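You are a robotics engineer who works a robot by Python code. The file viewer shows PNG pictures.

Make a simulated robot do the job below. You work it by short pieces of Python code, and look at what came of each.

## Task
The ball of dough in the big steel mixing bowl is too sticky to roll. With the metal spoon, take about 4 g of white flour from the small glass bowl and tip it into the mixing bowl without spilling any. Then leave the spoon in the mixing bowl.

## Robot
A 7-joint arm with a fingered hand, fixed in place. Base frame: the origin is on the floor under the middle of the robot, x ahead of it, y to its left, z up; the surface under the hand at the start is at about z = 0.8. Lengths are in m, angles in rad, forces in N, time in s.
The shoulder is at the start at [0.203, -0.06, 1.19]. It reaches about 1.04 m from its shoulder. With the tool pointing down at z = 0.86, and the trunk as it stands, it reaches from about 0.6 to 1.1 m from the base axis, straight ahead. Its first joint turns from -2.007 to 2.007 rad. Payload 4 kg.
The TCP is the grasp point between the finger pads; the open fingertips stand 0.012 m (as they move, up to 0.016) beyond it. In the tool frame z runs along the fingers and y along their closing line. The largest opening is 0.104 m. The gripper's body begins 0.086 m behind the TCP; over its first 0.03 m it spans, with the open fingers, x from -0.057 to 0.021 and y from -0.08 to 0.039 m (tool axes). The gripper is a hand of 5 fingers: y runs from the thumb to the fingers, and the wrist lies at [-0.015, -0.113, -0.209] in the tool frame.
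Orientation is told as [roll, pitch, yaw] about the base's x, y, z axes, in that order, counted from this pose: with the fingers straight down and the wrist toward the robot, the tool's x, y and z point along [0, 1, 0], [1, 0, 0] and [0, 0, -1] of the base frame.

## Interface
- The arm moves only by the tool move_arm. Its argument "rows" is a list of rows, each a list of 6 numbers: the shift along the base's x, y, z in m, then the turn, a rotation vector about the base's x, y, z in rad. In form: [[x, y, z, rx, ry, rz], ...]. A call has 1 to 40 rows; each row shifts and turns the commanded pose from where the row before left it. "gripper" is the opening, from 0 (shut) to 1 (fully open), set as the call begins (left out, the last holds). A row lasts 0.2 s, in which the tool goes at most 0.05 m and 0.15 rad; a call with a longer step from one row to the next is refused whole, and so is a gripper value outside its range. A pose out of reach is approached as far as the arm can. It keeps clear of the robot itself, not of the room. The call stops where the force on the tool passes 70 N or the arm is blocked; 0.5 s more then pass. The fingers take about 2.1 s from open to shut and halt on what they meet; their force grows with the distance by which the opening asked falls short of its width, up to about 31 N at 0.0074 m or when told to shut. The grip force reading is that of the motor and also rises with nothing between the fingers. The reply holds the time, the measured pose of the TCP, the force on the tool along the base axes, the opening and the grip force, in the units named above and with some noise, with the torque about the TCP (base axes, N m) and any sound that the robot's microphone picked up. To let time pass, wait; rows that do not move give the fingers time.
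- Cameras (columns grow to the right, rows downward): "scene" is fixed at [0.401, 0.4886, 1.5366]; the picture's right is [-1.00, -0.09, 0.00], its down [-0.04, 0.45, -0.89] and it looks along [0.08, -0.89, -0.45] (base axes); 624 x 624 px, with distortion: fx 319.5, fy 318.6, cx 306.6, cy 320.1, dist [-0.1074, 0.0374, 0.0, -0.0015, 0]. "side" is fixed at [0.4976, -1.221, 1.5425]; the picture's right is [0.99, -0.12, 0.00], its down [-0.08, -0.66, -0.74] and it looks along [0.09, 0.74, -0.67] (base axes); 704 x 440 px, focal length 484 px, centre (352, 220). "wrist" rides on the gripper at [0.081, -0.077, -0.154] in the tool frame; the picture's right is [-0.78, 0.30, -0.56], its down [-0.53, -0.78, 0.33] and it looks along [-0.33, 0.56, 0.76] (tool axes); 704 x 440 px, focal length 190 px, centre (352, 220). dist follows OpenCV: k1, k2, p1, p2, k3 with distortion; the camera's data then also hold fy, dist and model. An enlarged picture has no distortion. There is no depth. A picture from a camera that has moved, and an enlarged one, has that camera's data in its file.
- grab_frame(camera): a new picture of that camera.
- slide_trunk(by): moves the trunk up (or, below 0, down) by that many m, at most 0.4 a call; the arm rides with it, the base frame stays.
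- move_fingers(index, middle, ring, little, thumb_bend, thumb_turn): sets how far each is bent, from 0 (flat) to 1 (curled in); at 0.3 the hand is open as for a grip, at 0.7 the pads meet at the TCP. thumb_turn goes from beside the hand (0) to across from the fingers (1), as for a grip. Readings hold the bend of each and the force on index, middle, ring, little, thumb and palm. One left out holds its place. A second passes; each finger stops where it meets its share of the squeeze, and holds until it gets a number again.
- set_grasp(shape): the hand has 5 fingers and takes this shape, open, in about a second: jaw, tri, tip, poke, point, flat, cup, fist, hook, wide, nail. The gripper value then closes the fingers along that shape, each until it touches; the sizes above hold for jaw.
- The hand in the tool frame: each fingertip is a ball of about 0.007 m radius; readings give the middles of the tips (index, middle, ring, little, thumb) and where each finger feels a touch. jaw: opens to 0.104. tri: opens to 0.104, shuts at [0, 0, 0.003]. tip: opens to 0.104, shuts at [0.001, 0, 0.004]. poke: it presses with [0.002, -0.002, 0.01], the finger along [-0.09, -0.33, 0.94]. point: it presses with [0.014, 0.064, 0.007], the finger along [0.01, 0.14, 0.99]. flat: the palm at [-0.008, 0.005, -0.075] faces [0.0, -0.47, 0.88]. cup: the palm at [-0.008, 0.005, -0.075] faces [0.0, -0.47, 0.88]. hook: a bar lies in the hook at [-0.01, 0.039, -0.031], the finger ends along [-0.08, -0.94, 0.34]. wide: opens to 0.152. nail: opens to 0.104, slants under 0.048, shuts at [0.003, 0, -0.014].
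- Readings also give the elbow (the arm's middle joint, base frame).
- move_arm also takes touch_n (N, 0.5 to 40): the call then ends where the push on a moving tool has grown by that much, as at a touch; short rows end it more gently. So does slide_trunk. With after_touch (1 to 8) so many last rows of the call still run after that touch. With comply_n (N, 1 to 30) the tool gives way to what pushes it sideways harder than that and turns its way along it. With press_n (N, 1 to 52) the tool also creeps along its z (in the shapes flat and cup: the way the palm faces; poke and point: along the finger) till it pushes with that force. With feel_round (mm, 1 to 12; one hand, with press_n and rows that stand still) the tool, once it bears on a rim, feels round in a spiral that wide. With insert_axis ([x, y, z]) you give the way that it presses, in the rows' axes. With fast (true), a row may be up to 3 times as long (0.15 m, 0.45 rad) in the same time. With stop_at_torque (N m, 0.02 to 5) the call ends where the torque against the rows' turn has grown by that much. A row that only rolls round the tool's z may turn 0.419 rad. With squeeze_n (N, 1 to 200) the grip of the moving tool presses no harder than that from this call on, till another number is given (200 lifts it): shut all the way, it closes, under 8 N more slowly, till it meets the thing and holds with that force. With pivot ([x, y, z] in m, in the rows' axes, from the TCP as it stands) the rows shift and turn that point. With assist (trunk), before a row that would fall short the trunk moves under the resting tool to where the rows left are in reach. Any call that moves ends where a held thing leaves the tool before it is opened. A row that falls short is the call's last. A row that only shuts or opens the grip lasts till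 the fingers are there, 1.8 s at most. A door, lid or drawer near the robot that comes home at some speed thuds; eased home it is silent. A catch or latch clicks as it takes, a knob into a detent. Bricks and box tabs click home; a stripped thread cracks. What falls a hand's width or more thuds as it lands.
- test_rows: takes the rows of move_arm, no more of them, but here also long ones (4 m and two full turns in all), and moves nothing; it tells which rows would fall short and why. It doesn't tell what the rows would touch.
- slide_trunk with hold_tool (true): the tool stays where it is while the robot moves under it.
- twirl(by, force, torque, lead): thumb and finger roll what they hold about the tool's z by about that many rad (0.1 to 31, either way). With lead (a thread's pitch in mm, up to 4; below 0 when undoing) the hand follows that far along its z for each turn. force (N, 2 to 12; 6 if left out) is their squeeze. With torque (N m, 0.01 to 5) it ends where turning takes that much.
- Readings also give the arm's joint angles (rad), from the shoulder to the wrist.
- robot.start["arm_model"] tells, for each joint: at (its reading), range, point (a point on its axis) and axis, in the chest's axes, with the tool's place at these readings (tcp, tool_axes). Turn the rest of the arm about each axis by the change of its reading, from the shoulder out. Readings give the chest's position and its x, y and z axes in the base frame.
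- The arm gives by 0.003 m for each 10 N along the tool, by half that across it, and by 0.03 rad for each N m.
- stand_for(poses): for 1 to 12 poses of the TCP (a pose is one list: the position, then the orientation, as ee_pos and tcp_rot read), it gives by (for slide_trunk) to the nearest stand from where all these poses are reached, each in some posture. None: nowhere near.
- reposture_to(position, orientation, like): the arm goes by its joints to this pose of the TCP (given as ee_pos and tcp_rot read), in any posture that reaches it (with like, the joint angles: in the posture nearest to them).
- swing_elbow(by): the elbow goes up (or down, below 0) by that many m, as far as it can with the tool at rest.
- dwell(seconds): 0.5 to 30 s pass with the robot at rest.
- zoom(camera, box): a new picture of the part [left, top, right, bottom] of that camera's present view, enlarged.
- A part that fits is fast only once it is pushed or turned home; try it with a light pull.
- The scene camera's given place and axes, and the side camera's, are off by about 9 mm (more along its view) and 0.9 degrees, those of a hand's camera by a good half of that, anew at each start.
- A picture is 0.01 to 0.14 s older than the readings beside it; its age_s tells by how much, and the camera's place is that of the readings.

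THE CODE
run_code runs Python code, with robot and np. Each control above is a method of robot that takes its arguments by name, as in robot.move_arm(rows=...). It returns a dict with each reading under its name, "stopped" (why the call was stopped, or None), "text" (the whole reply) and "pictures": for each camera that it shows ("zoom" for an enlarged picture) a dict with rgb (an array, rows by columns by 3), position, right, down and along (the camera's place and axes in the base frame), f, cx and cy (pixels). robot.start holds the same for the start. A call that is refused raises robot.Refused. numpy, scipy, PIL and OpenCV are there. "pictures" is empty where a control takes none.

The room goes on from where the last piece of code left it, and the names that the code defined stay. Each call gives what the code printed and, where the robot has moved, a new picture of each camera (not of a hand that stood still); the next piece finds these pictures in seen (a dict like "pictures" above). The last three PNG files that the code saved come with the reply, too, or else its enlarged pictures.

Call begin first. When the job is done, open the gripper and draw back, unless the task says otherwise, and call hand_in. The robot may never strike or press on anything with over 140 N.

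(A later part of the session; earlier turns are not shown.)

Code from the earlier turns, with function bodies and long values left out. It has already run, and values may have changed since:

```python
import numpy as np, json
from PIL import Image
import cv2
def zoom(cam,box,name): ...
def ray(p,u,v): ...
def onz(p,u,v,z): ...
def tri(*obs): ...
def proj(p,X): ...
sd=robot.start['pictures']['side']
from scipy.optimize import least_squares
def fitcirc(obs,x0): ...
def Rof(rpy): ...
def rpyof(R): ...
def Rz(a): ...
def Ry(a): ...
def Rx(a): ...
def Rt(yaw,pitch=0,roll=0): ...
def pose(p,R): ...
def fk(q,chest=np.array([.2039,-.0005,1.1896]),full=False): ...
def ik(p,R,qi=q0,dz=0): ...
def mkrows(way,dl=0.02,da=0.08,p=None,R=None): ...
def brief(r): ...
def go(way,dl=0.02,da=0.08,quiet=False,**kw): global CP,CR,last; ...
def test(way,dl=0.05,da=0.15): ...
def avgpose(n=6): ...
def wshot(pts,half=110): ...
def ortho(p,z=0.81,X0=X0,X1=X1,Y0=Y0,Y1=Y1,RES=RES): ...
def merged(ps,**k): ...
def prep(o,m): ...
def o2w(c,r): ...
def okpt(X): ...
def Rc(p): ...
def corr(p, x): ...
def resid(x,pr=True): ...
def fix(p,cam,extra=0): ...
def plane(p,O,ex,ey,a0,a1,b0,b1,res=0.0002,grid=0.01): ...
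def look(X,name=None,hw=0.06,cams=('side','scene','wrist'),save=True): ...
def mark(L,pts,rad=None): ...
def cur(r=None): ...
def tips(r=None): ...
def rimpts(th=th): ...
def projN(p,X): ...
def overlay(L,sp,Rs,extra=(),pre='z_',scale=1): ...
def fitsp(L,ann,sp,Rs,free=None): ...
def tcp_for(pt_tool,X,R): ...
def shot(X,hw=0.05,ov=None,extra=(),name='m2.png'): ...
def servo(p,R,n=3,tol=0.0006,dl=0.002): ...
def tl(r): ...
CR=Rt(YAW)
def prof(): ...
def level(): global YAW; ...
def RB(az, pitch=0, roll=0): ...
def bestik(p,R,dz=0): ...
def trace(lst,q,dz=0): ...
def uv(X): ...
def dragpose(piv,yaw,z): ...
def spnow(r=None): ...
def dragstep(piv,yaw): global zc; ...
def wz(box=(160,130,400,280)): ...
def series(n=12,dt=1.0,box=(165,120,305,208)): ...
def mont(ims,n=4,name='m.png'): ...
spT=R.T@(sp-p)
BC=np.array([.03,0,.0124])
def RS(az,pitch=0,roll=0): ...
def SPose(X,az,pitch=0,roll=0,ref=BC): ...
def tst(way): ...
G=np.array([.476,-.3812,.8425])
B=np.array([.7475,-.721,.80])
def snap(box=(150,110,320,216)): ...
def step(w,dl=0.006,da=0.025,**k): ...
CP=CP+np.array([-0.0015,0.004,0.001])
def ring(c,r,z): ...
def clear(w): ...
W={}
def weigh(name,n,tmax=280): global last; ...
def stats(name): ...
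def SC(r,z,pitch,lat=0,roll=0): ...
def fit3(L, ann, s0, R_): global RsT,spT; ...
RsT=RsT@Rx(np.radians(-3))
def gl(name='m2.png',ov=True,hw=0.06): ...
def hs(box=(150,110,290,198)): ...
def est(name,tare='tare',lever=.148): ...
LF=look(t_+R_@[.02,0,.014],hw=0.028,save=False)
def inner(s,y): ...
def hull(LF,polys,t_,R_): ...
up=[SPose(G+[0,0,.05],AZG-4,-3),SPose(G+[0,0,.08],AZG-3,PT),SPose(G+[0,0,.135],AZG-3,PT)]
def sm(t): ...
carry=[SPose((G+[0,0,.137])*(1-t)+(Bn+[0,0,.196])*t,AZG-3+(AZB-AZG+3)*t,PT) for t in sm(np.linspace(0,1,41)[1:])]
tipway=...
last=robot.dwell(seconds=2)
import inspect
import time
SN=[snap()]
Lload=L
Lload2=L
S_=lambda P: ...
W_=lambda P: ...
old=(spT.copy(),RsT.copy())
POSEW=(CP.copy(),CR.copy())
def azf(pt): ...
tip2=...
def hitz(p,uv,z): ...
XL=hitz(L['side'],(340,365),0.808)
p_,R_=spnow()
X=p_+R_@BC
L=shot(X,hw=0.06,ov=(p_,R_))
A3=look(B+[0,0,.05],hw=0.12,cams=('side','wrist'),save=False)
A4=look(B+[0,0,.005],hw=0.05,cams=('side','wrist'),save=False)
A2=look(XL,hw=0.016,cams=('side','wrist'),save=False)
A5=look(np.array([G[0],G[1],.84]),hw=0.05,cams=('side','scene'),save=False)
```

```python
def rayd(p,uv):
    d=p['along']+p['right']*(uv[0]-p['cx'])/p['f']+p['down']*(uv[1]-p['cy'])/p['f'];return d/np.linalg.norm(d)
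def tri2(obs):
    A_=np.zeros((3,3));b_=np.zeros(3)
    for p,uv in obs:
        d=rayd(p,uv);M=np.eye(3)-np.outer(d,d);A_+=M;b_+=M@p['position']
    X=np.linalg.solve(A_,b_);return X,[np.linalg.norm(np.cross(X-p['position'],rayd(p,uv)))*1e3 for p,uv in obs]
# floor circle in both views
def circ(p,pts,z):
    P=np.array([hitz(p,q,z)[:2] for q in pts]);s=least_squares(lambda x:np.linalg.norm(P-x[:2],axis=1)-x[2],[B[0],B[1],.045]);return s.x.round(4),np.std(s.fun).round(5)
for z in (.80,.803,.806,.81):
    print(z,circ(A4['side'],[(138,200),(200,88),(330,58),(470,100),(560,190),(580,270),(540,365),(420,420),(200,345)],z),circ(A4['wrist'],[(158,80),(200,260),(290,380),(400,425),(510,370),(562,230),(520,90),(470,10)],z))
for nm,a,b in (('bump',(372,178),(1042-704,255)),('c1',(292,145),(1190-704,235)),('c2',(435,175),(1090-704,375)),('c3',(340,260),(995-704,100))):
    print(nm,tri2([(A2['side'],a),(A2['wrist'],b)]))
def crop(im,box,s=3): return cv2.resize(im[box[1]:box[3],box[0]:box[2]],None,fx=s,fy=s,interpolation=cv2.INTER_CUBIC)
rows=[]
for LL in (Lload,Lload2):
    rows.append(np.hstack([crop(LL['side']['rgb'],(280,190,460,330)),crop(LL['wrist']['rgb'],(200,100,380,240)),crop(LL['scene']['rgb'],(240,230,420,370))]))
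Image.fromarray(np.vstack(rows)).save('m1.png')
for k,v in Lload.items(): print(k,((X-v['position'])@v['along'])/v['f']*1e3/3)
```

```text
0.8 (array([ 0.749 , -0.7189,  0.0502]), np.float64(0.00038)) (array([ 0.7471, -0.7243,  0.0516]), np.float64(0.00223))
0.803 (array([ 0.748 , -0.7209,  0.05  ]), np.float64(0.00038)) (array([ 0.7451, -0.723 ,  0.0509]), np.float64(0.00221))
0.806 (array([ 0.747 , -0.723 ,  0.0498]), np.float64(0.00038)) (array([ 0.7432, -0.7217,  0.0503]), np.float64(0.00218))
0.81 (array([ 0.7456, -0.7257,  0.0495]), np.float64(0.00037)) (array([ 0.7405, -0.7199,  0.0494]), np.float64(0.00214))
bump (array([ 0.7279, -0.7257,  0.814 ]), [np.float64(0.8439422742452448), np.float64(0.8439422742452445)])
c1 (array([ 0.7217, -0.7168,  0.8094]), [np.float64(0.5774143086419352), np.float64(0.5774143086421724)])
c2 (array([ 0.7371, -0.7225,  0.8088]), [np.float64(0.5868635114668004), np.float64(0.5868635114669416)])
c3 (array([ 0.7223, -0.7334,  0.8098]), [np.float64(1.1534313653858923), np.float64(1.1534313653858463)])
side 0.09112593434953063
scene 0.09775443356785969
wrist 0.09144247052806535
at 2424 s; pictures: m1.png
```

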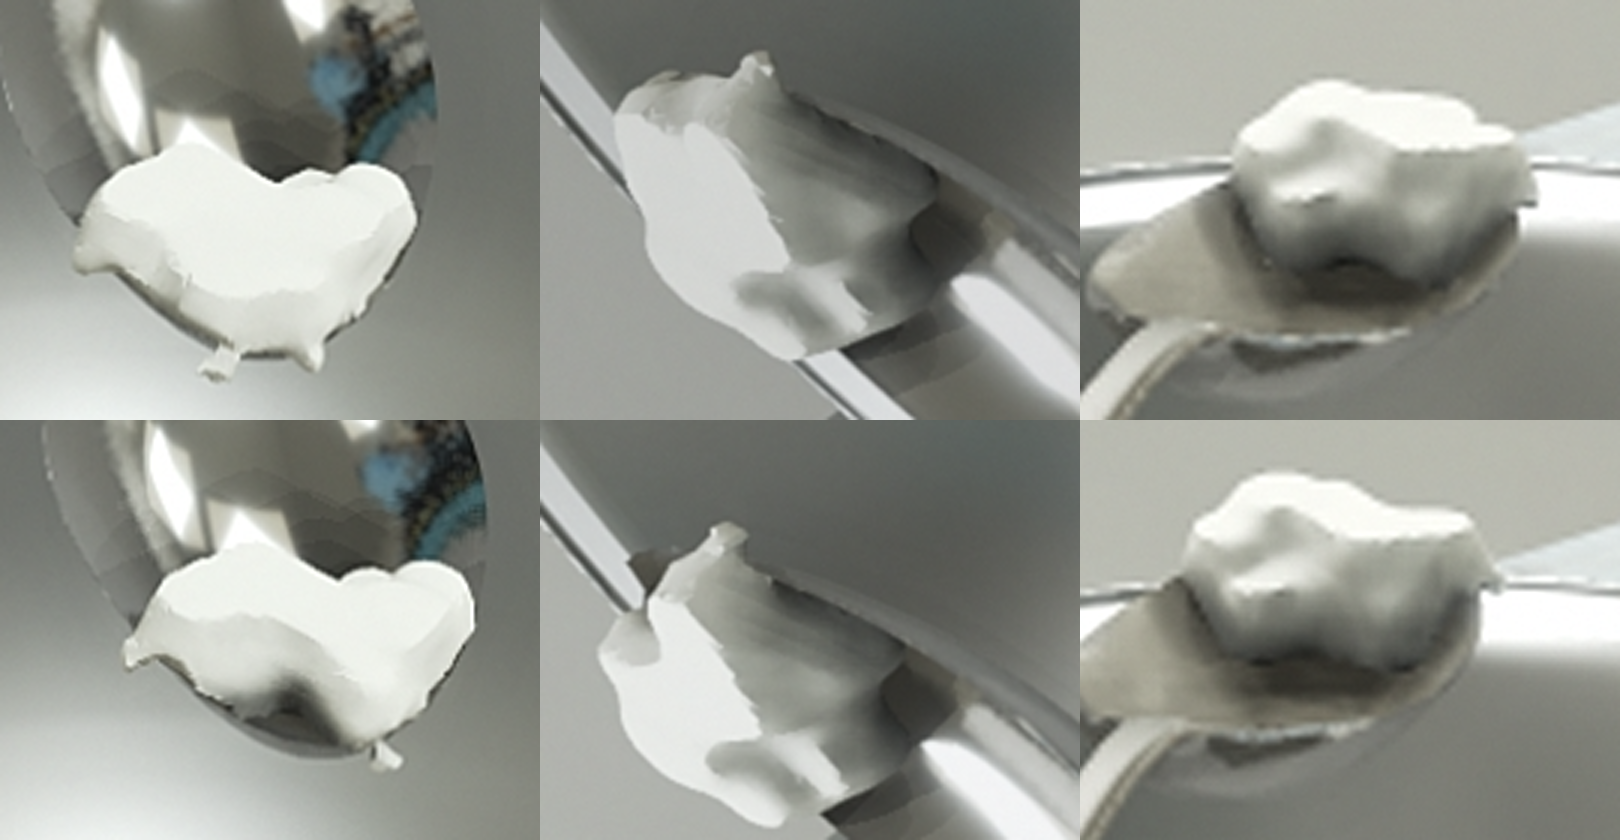

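```python
for k in ('tare','load1','load2','load3','load4','tare3'):
    D=np.array(W[k]);n=len(D)
    Th=D[:,7:9].mean(0);u=Th/np.linalg.norm(Th);tq=D[:,7:9]@u
    print(k,n,'Fmean %.4f Finst %.4f (+-%.4f) T %.4f'%(D[:,3].mean(),D[:,6].mean(),.45/n**.5,np.linalg.norm(Th)),'Fi,Fm,Ft',D[:,10:13].mean(0).round(2),'Fi-Fm %.2f  Fi+Fm-Ft %.3f'%((D[:,10]-D[:,11]).mean(),(D[:,10]+D[:,11]-D[:,12]).mean()),
      'corr(Fm,Fi) %.2f corr(T,Fi) %.2f ac %.2f %.2f'%(np.corrcoef(D[:,3],D[:,6])[0,1],np.corrcoef(tq,D[:,6])[0,1],np.corrcoef(tq[1:],tq[:-1])[0,1],np.corrcoef(D[1:,3],D[:-1,3])[0,1]),'Fxy inst',D[:,4:6].mean(0).round(3), 'dt',np.diff(D[:,0]).mean().round(4))
import matplotlib; matplotlib.use('Agg'); import matplotlib.pyplot as plt
fig,axs=plt.subplots(4,1,figsize=(14,11),sharex=True)
for k in ('tare','load1','load2','load3','load4','tare3'):
    D=np.array(W[k]);Th=D[:,7:9].mean(0);u=Th/np.linalg.norm(Th);tq=D[:,7:9]@u;sm=lambda y,m=100:np.convolve(y,np.ones(m)/m,'valid')
    axs[0].plot(sm(D[:,0]),sm(-D[:,3]));axs[0].plot(sm(D[:,0]),sm(-D[:,6]),':');axs[1].plot(sm(D[:,0]),sm(tq));axs[2].plot(D[:,0],D[:,10]-D[:,11]);axs[3].plot(sm(D[:,0],20),sm(D[:,10]+D[:,11]-D[:,12],20))
for a in axs:a.grid()
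plt.savefig('m1.png',dpi=90)
```

```text
tare 300 Fmean -0.4588 Finst -0.3740 (+-0.0260) T 0.0427 Fi,Fm,Ft [6.99 2.26 8.85] Fi-Fm 4.73  Fi+Fm-Ft 0.399 corr(Fm,Fi) -0.02 corr(T,Fi) -0.03 ac -0.02 0.04 Fxy inst [-0.013 -0.009] dt 0.51
load1 378 Fmean -0.4867 Finst -0.5542 (+-0.0231) T 0.0428 Fi,Fm,Ft [7.32 2.6  9.49] Fi-Fm 4.72  Fi+Fm-Ft 0.432 corr(Fm,Fi) 0.01 corr(T,Fi) 0.05 ac -0.01 -0.10 Fxy inst [-0.027  0.052] dt 0.5106
load2 746 Fmean -0.4835 Finst -0.5011 (+-0.0165) T 0.0441 Fi,Fm,Ft [7.55 2.6  9.72] Fi-Fm 4.95  Fi+Fm-Ft 0.427 corr(Fm,Fi) 0.01 corr(T,Fi) 0.00 ac -0.00 0.04 Fxy inst [0.025 0.012] dt 0.5101
load3 702 Fmean -0.4539 Finst -0.4850 (+-0.0170) T 0.0492 Fi,Fm,Ft [7.25 2.71 9.54] Fi-Fm 4.55  Fi+Fm-Ft 0.422 corr(Fm,Fi) 0.07 corr(T,Fi) -0.02 ac 0.01 0.01 Fxy inst [-0.019  0.022] dt 0.5101
load4 716 Fmean -0.4592 Finst -0.5161 (+-0.0168) T 0.0488 Fi,Fm,Ft [7.35 2.55 9.49] Fi-Fm 4.81  Fi+Fm-Ft 0.412 corr(Fm,Fi) 0.05 corr(T,Fi) -0.04 ac 0.02 0.01 Fxy inst [0.019 0.031] dt 0.5101
tare3 723 Fmean -0.4473 Finst -0.4069 (+-0.0167) T 0.0411 Fi,Fm,Ft [7.35 2.87 9.81] Fi-Fm 4.47  Fi+Fm-Ft 0.406 corr(Fm,Fi) -0.00 corr(T,Fi) 0.00 ac -0.05 -0.02 Fxy inst [-0.005  0.015] dt 0.51
Traceback (most recent call last):
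  File "code99", line 6, in <module>
    import matplotlib; matplotlib.use('Agg'); import matplotlib.pyplot as plt
    ^^^^^^^^^^^^^^^^^
ModuleNotFoundError: No module named 'matplotlib'
at 2424 s; pictures: none, as the robot has not moved
```

```python
def zz(cam,box): return robot.zoom(camera=cam,box=box)['pictures']['zoom']['rgb']
tl_=[zz('side',b) for b in ([240,170,368,250],[330,190,458,270],[250,240,378,320],[330,245,458,325])]
Image.fromarray(np.vstack([np.hstack(tl_[:2]),np.hstack(tl_[2:])])).save('m1.png')
print({k:v['rgb'].shape for k,v in LF.items()})
ims=[cv2.resize(v['rgb'],(int(v['rgb'].shape[1]*440/v['rgb'].shape[0]),440)) for v in LF.values()]
Image.fromarray(np.hstack(ims)).save('m2.png')
for k,v in LF.items(): print(k,((np.array([G[0],G[1],.89])-v['position'])@v['along'])/v['f']*1e3)
a=robot.grab_frame(camera='side')['pictures']['side']['rgb'].astype(float);s0=sd['rgb'].astype(float)
d=np.abs(cv2.GaussianBlur(a*s0.mean()/a.mean()-s0,(0,0),.8)).max(2)
Image.fromarray(cv2.resize(np.clip(d*5,0,255).astype('u1'),None,fx=2,fy=2)).save('m3.png')
```

```text
{'side': (440, 704, 3), 'scene': (624, 624, 3), 'wrist': (440, 704, 3)}
side 0.13668501043238182
scene 0.23315010117327434
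wrist 0.11933385134640784
at 2424 s; pictures: m1.png, m2.png, m3.png
```

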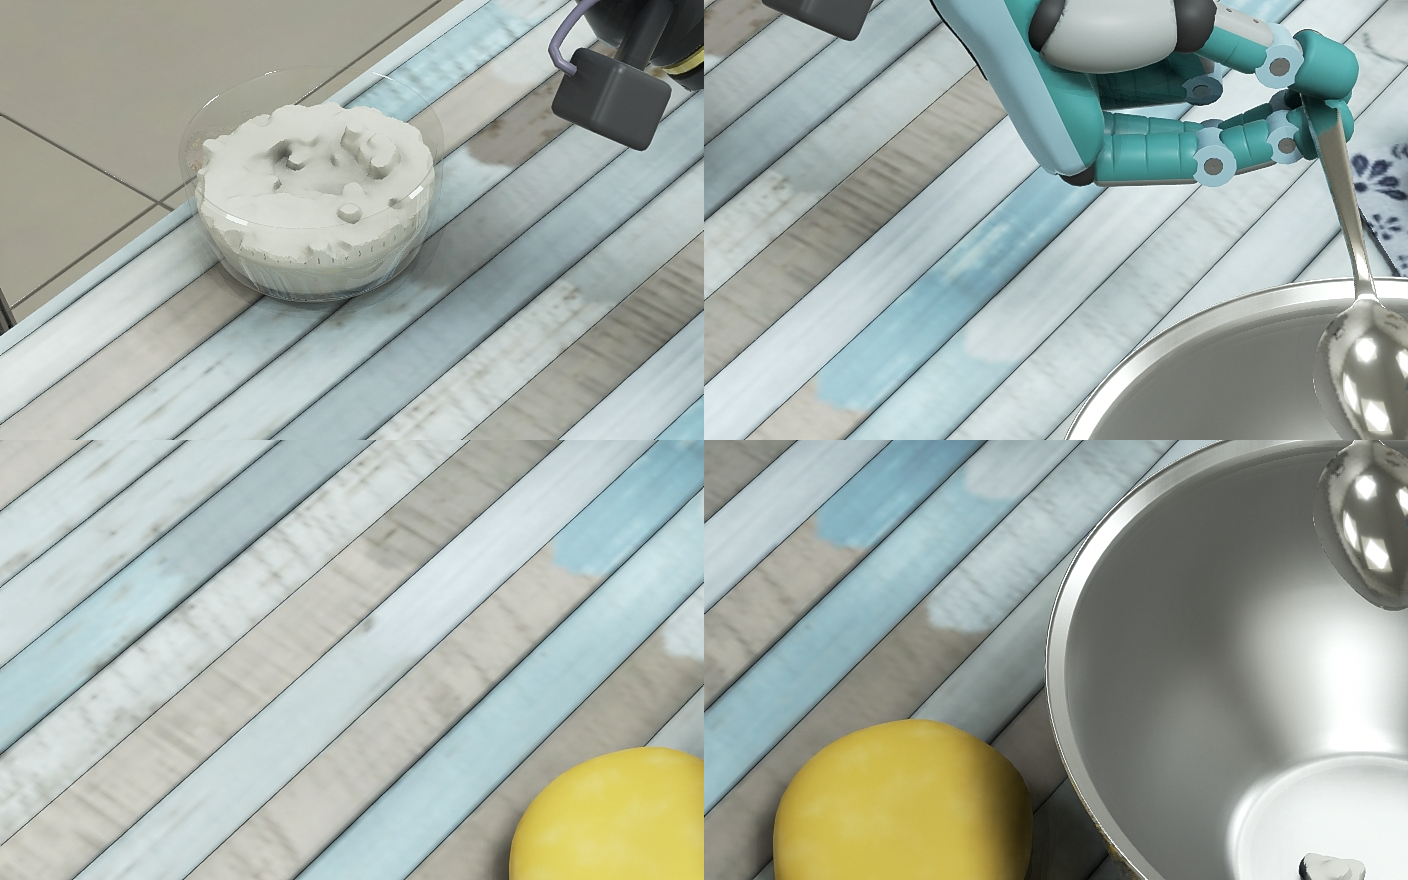

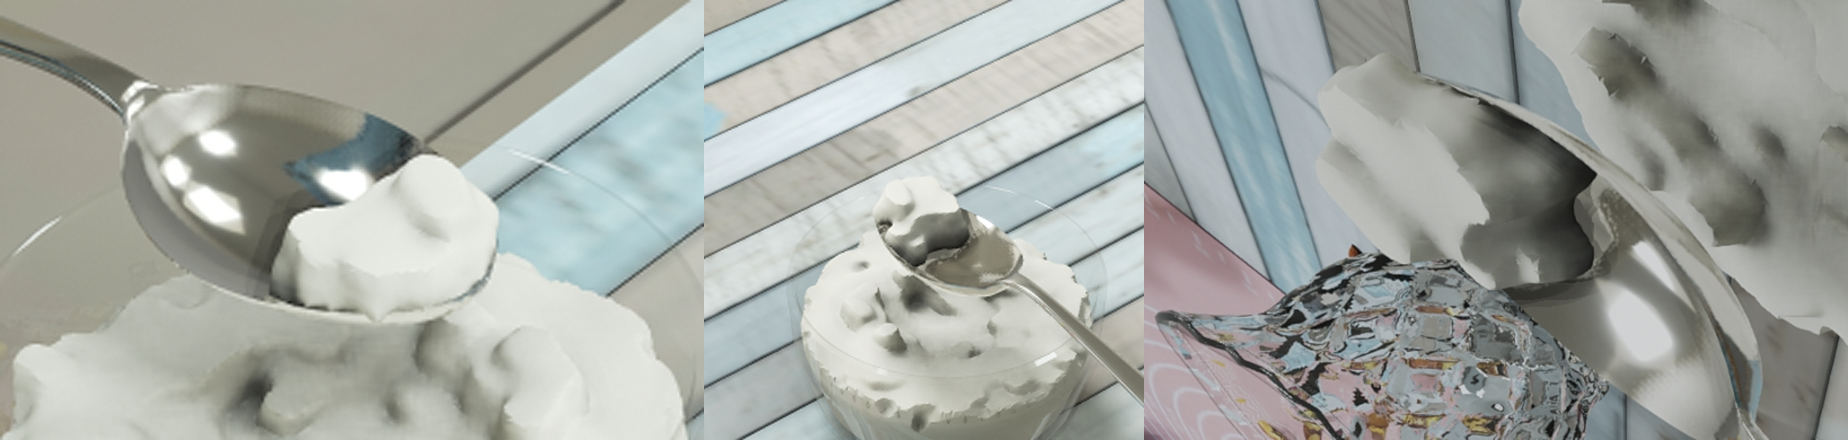

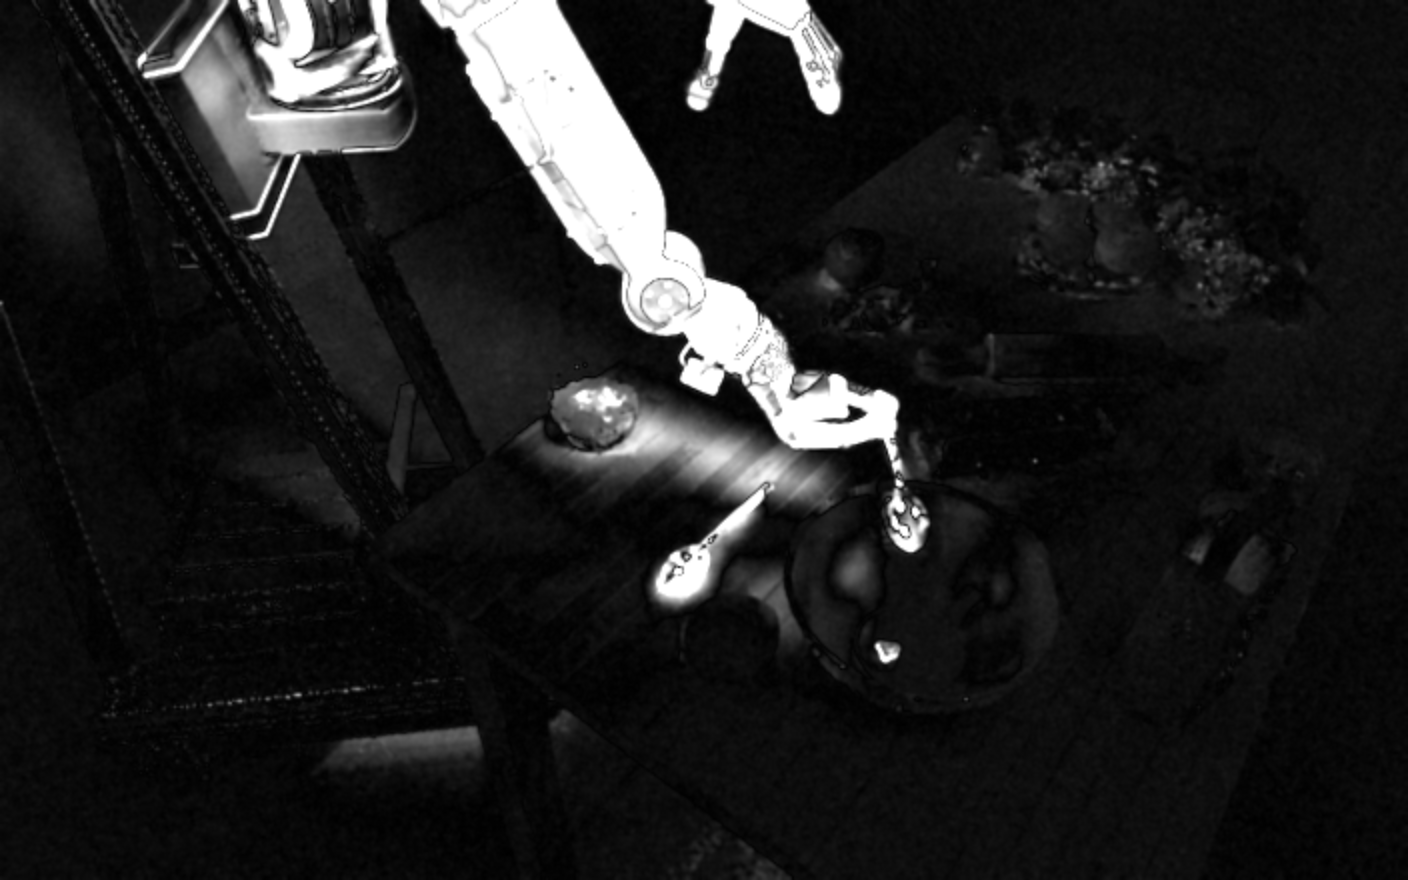

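```python
WL={}
def weighL(name,tmax=520,sec=10):
    global last
    t0=time.time();D=WL.setdefault(name,[])
    while time.time()-t0<tmax:
        r=robot.dwell(seconds=sec);last=r
        D.append([r['time'],sec]+r['mean force']+r['contact_force']+r['wrist_torque']+[r['finger forces'][k] for k in (0,1,4)])
        if r['stopped'] or r['finger forces'][4]<6: print('BREAK');break
    D=np.array(D);n=len(D)
    print(name,n,'sim s',D[:,1].sum(),'F',D[:,2:5].mean(0).round(4),'sd',D[:,2:5].std(0).round(4),'se',(D[:,2:5].std(0).mean()/n**.5).round(4),'fing',(D[:,11]+D[:,12]-D[:,13]).mean().round(3),'ff',D[-1,11:])
weighL('tareL',sec=10)
SN.append(snap()); brief(last)
Image.fromarray(np.hstack(SN[-4:])).save('m1.png')
print(np.array(WL['tareL'])[:,4])
```

```text
tareL 44 sim s 440.0 F [ 0.0048 -0.0027 -0.4323] sd [0.0475 0.0445 0.0403] se 0.0066 fing 0.386 ff [7.1 2.9 9.6]
t 2863.7 pos [0.745, -0.5685, 0.9565] rot [1.004, 1.481, -2.301] F [-0.06, 0.03, -0.48] T [0.05, 0.01, 0.01] w 0.0 ff [7.1, 2.9, 0.0, 0.2, 9.6, 0.0] stopped None
   > touch: [[0.0091, -0.0007, 0.0033], [-0.0075, -0.0027, 0.0022], -, -, [0.0005, -0.0025, 0.002]]
[-0.43 -0.44 -0.44 -0.42 -0.44 -0.46 -0.47 -0.37 -0.42 -0.37 -0.38 -0.42 -0.48 -0.41 -0.47 -0.44 -0.46 -0.46 -0.5  -0.47 -0.48 -0.41 -0.39 -0.36
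 -0.5  -0.46 -0.46 -0.39 -0.38 -0.4  -0.44 -0.49 -0.43 -0.47 -0.42 -0.37 -0.4  -0.4  -0.34 -0.42 -0.46 -0.48 -0.44 -0.48]
at 2864 s; pictures: scene, wrist, side, m1.png
```

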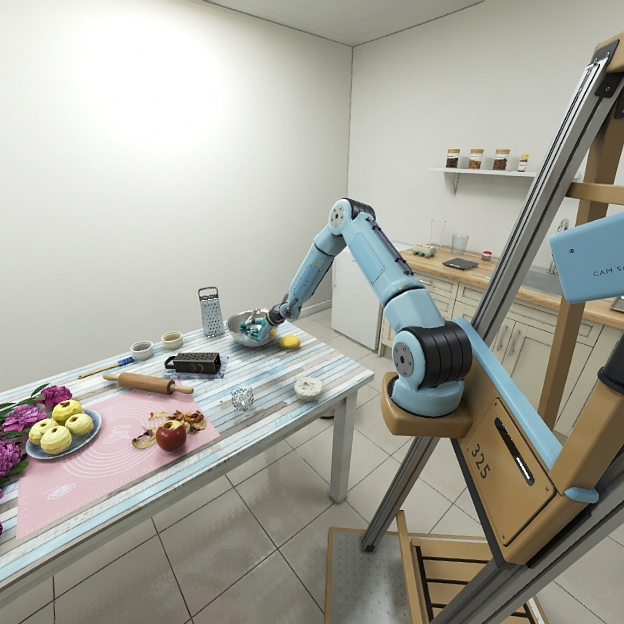

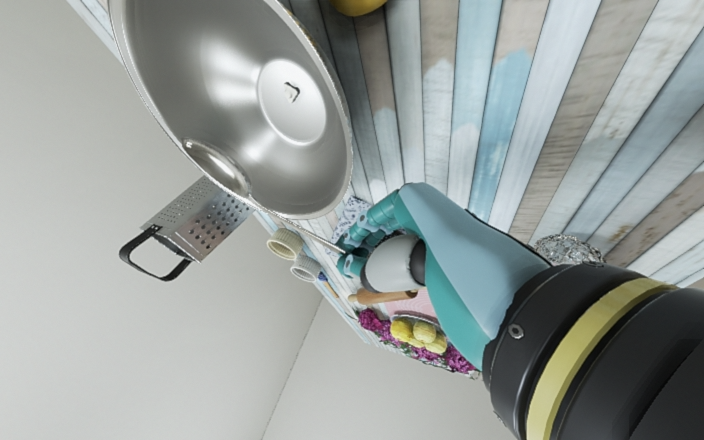

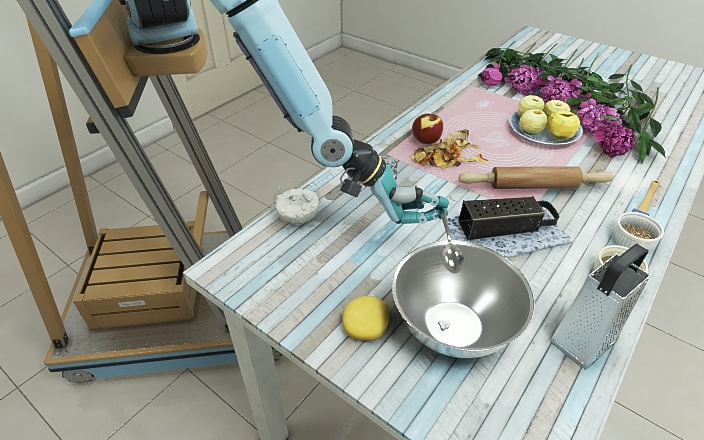

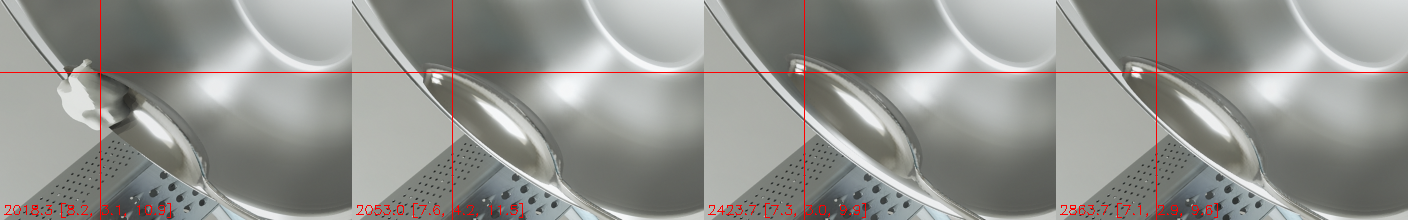

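```python
for k in ('tare','load1','load2','load3','load4','tare3'):
    D=np.array(W[k]);n=len(D)
    Th=D[:,7:9].mean(0);u=Th/np.linalg.norm(Th);tq=D[:,7:9]@u
    out=[]
    for nm,y in (('T',tq),('Fi',D[:,6]),('Fm',D[:,3]),('ff',D[:,10]+D[:,11]-D[:,12])):
        y=y-y.mean();P=np.abs(np.fft.rfft(y,8*n))**2/n/y.var();i=P.argmax()
        out.append(f'{nm} f={i/8/n:.3f} P={P[i]:.1f} sd={y.std():.4f} skew={np.mean(y**3)/y.std()**3:.2f} kurt={np.mean(y**4)/y.var()**2:.2f}')
    print(k,' | '.join(out))
D=np.array(WL['tareL']);print(D[:,5:11].mean(0).round(4))
def descr(ws):
    for w in ws:
        p,R=w; Rs=R@old[1]; print((p+R@(old[0]+old[1]@BC)).round(3),'az',np.degrees(np.arctan2(-Rs[1,0],-Rs[0,0])).round(0),'pitch',np.degrees(np.arcsin(Rs[2,0])).round(0))
print('up');descr(up);print('carry');descr(carry)
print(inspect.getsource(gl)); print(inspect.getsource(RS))
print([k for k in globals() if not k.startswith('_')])
```

```text
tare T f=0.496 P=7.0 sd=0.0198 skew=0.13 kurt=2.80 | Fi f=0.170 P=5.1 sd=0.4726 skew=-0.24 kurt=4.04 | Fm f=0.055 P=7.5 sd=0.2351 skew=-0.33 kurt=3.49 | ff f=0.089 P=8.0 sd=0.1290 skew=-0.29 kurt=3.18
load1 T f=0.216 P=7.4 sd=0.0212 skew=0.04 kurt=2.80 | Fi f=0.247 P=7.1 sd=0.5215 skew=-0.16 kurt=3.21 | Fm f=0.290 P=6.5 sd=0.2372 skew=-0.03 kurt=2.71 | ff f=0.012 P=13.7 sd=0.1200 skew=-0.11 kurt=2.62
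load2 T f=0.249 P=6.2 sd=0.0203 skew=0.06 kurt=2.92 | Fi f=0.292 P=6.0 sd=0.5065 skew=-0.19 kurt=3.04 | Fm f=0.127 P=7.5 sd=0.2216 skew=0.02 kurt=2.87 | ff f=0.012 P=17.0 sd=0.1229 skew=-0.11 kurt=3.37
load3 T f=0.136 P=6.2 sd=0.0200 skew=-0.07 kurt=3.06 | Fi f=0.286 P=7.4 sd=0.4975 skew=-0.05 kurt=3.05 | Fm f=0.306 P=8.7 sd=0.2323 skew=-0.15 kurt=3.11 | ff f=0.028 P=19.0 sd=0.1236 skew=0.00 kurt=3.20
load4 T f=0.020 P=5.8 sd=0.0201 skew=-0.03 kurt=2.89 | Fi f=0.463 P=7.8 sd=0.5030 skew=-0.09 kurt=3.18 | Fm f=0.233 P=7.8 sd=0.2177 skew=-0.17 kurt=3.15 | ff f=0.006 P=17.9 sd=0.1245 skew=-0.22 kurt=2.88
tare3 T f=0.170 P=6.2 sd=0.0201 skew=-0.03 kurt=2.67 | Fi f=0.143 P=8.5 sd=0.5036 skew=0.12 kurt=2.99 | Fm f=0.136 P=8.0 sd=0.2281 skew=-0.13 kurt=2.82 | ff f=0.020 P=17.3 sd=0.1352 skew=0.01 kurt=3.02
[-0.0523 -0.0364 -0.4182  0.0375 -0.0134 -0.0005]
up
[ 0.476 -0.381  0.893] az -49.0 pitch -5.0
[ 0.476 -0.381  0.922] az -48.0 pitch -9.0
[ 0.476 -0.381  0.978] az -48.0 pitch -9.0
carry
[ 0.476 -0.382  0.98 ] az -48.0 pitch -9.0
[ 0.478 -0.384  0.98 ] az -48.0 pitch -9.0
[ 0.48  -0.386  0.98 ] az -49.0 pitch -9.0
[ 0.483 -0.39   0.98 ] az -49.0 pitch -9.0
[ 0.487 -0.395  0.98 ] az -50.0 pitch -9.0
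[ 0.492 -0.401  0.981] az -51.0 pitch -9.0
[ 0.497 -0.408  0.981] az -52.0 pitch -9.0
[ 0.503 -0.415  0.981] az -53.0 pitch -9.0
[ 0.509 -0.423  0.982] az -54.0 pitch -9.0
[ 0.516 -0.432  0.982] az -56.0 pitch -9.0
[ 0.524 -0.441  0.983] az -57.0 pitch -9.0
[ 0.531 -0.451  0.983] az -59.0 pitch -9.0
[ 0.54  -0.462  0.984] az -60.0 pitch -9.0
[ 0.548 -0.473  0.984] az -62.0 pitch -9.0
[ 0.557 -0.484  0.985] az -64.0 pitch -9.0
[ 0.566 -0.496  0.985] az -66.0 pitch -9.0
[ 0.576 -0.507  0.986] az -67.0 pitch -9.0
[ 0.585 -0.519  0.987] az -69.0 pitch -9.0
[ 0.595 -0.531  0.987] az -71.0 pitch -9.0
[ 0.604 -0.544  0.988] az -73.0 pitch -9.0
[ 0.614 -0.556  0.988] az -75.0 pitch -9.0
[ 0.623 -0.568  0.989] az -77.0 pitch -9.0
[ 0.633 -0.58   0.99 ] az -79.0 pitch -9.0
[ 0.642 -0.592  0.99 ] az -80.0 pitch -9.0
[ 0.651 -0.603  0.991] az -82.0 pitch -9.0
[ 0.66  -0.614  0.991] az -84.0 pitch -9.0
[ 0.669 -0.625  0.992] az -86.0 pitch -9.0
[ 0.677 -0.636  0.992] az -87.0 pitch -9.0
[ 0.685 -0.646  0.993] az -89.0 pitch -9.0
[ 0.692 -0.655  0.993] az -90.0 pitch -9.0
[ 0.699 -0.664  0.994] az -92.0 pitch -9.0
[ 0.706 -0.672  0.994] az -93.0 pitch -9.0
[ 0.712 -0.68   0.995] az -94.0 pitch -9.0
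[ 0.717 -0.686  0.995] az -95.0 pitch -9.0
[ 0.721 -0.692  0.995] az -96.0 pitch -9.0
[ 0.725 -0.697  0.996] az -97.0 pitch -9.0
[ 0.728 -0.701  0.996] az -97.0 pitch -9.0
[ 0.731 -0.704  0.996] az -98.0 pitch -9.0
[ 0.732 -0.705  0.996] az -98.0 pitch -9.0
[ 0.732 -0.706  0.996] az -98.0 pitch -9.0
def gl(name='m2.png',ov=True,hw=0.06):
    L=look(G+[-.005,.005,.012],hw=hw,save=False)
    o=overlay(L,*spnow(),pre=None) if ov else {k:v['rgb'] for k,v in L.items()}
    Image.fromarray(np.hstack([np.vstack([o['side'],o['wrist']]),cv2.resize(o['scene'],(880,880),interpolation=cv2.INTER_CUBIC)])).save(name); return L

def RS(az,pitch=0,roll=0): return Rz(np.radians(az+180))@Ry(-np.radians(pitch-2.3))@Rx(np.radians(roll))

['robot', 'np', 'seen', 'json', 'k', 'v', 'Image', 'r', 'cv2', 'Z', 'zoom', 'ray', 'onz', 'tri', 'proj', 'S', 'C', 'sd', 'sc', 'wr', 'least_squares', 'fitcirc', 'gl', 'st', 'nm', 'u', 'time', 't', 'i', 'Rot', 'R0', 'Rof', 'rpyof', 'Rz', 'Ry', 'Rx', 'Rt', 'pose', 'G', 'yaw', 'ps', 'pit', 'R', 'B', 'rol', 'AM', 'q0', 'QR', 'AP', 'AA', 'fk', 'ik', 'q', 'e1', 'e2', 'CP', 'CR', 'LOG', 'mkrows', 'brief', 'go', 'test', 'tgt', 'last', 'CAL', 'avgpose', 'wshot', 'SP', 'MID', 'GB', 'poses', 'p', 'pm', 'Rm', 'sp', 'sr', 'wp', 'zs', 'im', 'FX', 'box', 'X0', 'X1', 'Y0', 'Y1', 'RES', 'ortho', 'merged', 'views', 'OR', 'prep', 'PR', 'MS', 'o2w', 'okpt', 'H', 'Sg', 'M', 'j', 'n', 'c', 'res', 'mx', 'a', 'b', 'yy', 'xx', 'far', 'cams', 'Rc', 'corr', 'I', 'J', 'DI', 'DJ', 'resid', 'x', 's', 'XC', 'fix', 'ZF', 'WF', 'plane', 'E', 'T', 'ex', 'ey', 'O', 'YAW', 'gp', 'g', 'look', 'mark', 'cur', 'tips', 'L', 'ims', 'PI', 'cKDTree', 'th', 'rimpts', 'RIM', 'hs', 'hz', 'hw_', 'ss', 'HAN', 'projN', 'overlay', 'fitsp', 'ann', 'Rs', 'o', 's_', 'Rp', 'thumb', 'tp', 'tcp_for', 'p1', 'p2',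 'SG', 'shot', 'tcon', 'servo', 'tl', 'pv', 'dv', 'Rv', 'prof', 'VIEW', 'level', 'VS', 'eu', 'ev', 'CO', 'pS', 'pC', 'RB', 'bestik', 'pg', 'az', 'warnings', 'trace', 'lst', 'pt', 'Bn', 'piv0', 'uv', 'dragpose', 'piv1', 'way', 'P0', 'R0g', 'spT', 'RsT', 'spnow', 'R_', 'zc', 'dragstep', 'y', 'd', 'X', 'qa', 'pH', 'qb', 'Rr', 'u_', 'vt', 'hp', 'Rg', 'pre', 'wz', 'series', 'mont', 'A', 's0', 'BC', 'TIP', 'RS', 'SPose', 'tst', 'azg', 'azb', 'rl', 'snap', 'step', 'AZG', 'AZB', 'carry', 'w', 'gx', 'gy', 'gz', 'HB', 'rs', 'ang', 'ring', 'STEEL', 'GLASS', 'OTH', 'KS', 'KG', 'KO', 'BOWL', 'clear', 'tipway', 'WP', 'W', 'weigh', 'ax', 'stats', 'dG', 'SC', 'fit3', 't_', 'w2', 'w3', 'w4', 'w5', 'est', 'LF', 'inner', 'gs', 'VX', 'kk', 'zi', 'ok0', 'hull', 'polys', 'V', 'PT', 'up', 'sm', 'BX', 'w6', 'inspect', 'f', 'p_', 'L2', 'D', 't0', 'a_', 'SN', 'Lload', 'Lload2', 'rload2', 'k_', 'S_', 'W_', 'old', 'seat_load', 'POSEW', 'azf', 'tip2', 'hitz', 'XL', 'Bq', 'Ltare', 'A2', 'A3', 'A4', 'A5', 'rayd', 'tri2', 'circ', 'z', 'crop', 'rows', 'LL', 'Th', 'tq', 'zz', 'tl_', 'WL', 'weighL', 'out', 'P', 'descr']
at 2864 s; pictures: none, as the robot has not moved
```

```python
back=[tipway[0]]+carry[::-1][::3]+[up[2],up[1]]
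print([clear(w)['hs'] for w in back],[clear(w)['ho'] for w in back],[clear(w)['hg'] for w in back],[clear(w)['hz'] for w in back])
test(back)
r=go(back,dl=0.008,da=0.03)
robot.dwell(seconds=1)
p_,R_=spnow(); X=p_+R_@BC
L=shot(X,hw=0.06,ov=(p_,R_))
```

```text
[22, 26, 29, 36, 55, 84, 124, 170, 218, 265, 309, 345, 375, 395, 405, 406, 397] [116, 117, 118, 122, 131, 140, 130, 128, 129, 146, 169, 189, 209, 224, 232, 232, 227] [153, 157, 150, 130, 102, 71, 49, 41, 41, 38, 38, 50, 60, 68, 73, 72, 45] [np.float64(0.905), np.float64(0.903), np.float64(0.903), np.float64(0.902), np.float64(0.901), np.float64(0.899), np.float64(0.898), np.float64(0.896), np.float64(0.894), np.float64(0.892), np.float64(0.891), np.float64(0.889), np.float64(0.888), np.float64(0.887), np.float64(0.886), np.float64(0.884), np.float64(0.829)]
every row is in reach
fingertips at the last pose, as now bent (base frame): [[0.394, -0.287, 0.886], [0.382, -0.274, 0.881], [0.319, -0.304, 0.885], [0.308, -0.298, 0.883], [0.386, -0.279, 0.892]]
t 2882.1 pos [0.3855, -0.2806, 0.8871] rot [1.45, 1.229, -0.988] F [0.5, -0.4, -0.4] T [0.04, 0.04, -0.01] w 0.0 ff [7.1, 2.9, 0.0, 0.0, 9.5, 0.0] stopped None
   > touch: [[0.009, -0.0009, 0.0035], [-0.0079, -0.002, 0.0022], -, -, [0.0003, -0.0036, 0.0019]]
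   > joints allow a turn about the tool's z of: [3.491, -1.222]
  err [-0.0029  0.0067 -0.0023] [0.004 0.008 0.001] q [1.422, 1.065, -0.168, 2.402, 1.415, 0.984, -0.85]
at 2883 s; pictures: scene, wrist, side, m2.png
```

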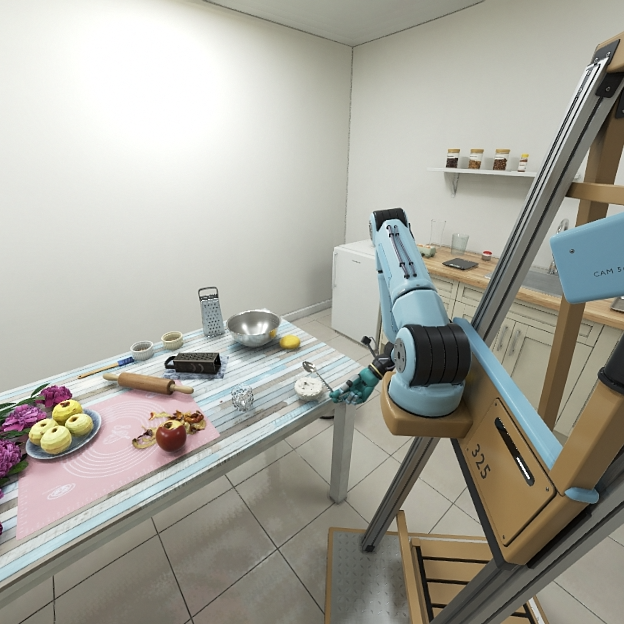

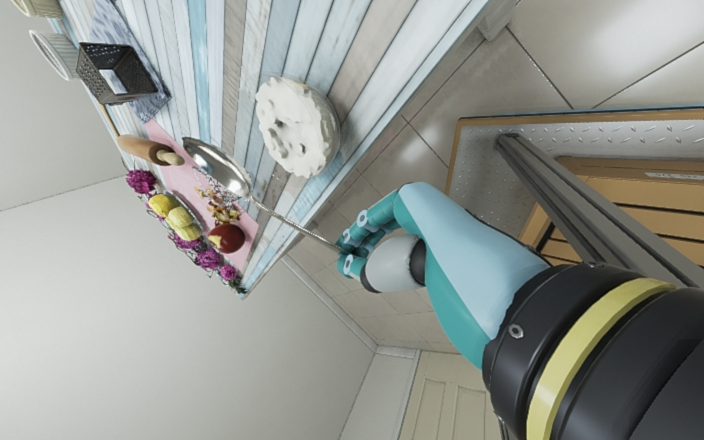

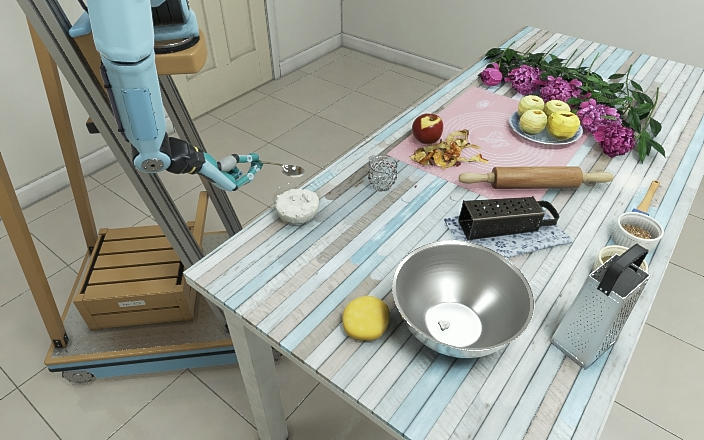

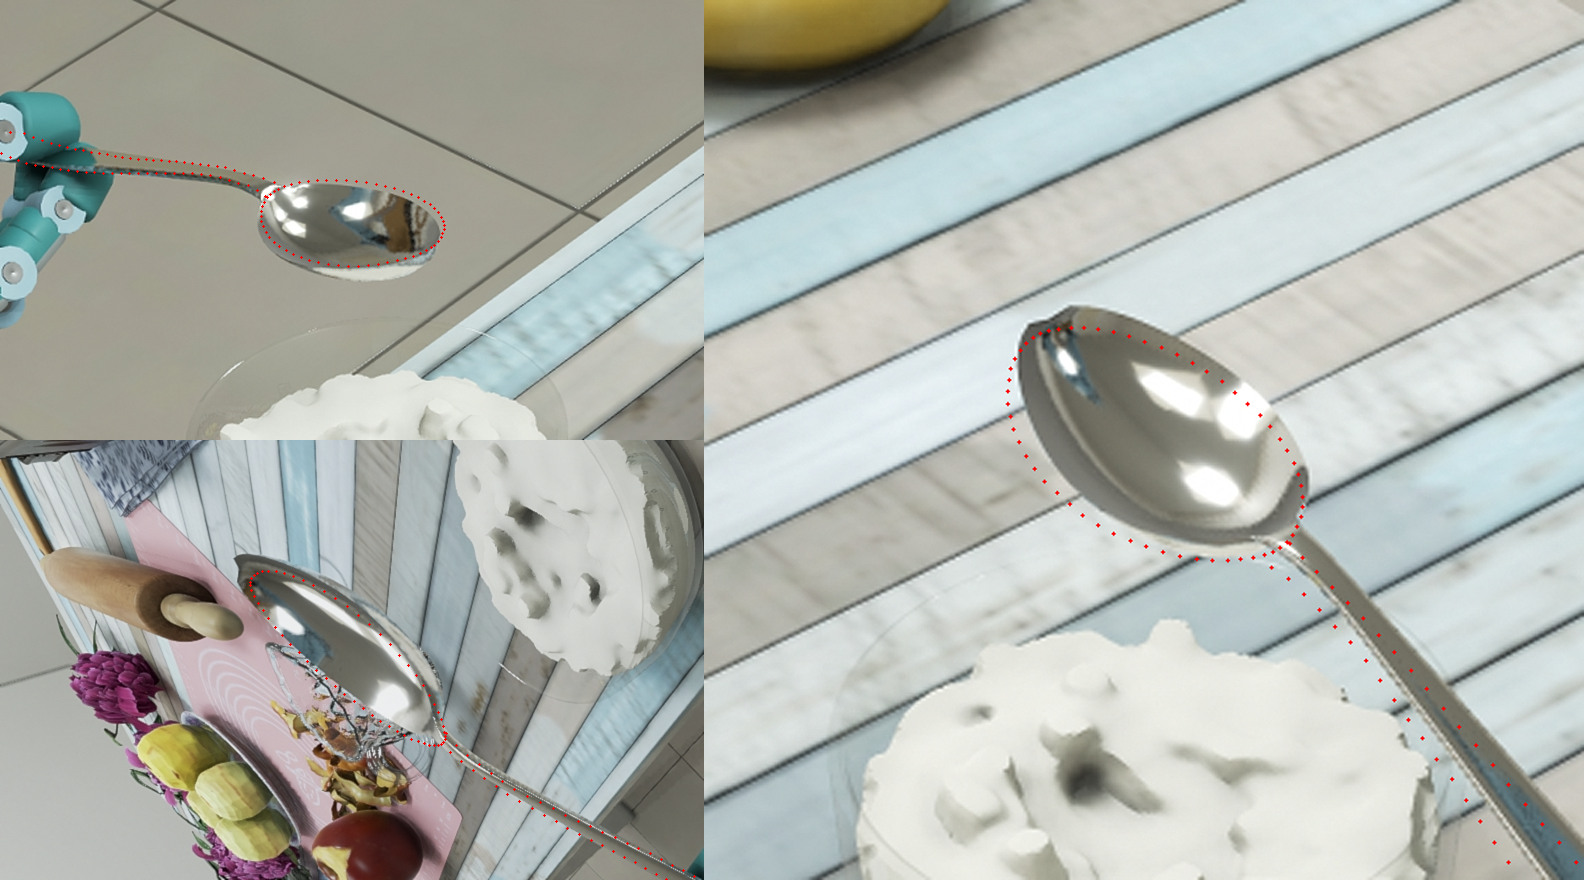

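```python
k_=L['scene']['rgb'].shape[0]/880
ann={'side':{'rim':np.array([(259,225),(275,252),(310,270),(370,280),(420,265),(439,232),(420,203),(370,185),(310,182)],float),'neck':np.array([268,194.])},
 'scene':{'rim':np.array(S_([(1018,360),(1025,325),(1075,306),(1150,328),(1230,373),(1290,432),(1310,490),(1230,548),(1160,538),(1090,500),(1035,425)])),'neck':np.array(S_([(1288,535)])[0])},
 'wrist':{'rim':np.array(W_([(236,560),(245,600),(290,665),(350,715),(405,738),(290,565),(350,603),(410,668)]),float),'neck':np.array(W_([(437,738)])[0],float)}}
t_,Rr=fit3(L,ann,None,R_)
o=overlay(L,t_,Rr,pre=None)
Image.fromarray(np.hstack([np.vstack([o['side'],o['wrist']]),cv2.resize(o['scene'],(880,880),interpolation=cv2.INTER_CUBIC)])).save('m2.png')
print(spT,RsT)
POSEA=(CP.copy(),CR.copy())
rng=np.random.default_rng(1);WR={}
def weighR(name,tmax=500,per=30):
    global last
    t0=time.time();D=WR.setdefault(name,[]);base=(CP.copy(),CR.copy());g=(D[-1][0]+1) if D else 0
    while time.time()-t0<tmax:
        r=go((base[0]+rng.uniform(-1,1,3)*.0015,base[1]),dl=.001,quiet=True)
        r=robot.dwell(seconds=0.5)
        for i in range(per):
            r=robot.dwell(seconds=0.5);last=r
            D.append([g]+r['mean force']+r['contact_force']+r['wrist_torque']+[r['finger forces'][k] for k in (0,1,4)])
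        g+=1
        if r['stopped'] or r['finger forces'][4]<6: print('BREAK');break
    go(base,dl=.001,quiet=True)
    statR(name)
def statR(name):
    D=np.array(WR[name]);n=len(D);Th=D[:,7:9].mean(0);u=Th/np.linalg.norm(Th)
    Y=np.c_[-D[:,3],-D[:,6],D[:,7:9]@u,D[:,10]+D[:,11]-D[:,12]];gs_=np.unique(D[:,0]);Gm=np.array([Y[D[:,0]==g].mean(0) for g in gs_])
    print(name,n,'Fmean,Finst,T,fing',Y.mean(0).round(4),'se white',(Y.std(0)/n**.5).round(4),'se groups',(Gm.std(0,ddof=1)/len(gs_)**.5).round(4),'Tdir',np.degrees(np.arctan2(Th[1],Th[0])).round(1))
weighR('tareA',tmax=480)
SN.append(snap()); brief(last)
```

```text
rms 1.05 dx [ 0.0011 -0.0012  0.0001] az,pitch,roll [-47.8  -9.   -5. ] tip tool [0.1642 0.0124 0.0072] tip r,lat,z [0.024  0.0019 0.9298]
[0.1623 0.0249 0.0089] [[-0.9896  0.0119  0.1433]
 [-0.1403  0.1371 -0.9806]
 [-0.0314 -0.9905 -0.134 ]]
tareA 600 Fmean,Finst,T,fing [0.4475 0.4172 0.0405 0.408 ] se white [0.0087 0.0199 0.0008 0.0045] se groups [0.0096 0.0202 0.0006 0.0077] Tdir 44.4
t 3214.6 pos [0.3859, -0.2821, 0.8876] rot [1.446, 1.234, -0.989] F [-0.2, 0.4, -0.1] T [0.04, 0.01, 0.01] w 0.0 ff [6.6, 2.3, 0.0, 0.0, 8.2, 0.0] stopped None
   > touch: [[0.0087, -0.0005, 0.0032], [-0.008, -0.0021, 0.0028], -, -, [-0.0017, -0.0026, 0.0017]]
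   > joints allow a turn about the tool's z of: [3.491, -1.222]
at 3215 s; pictures: scene, wrist, side, m2.png
```

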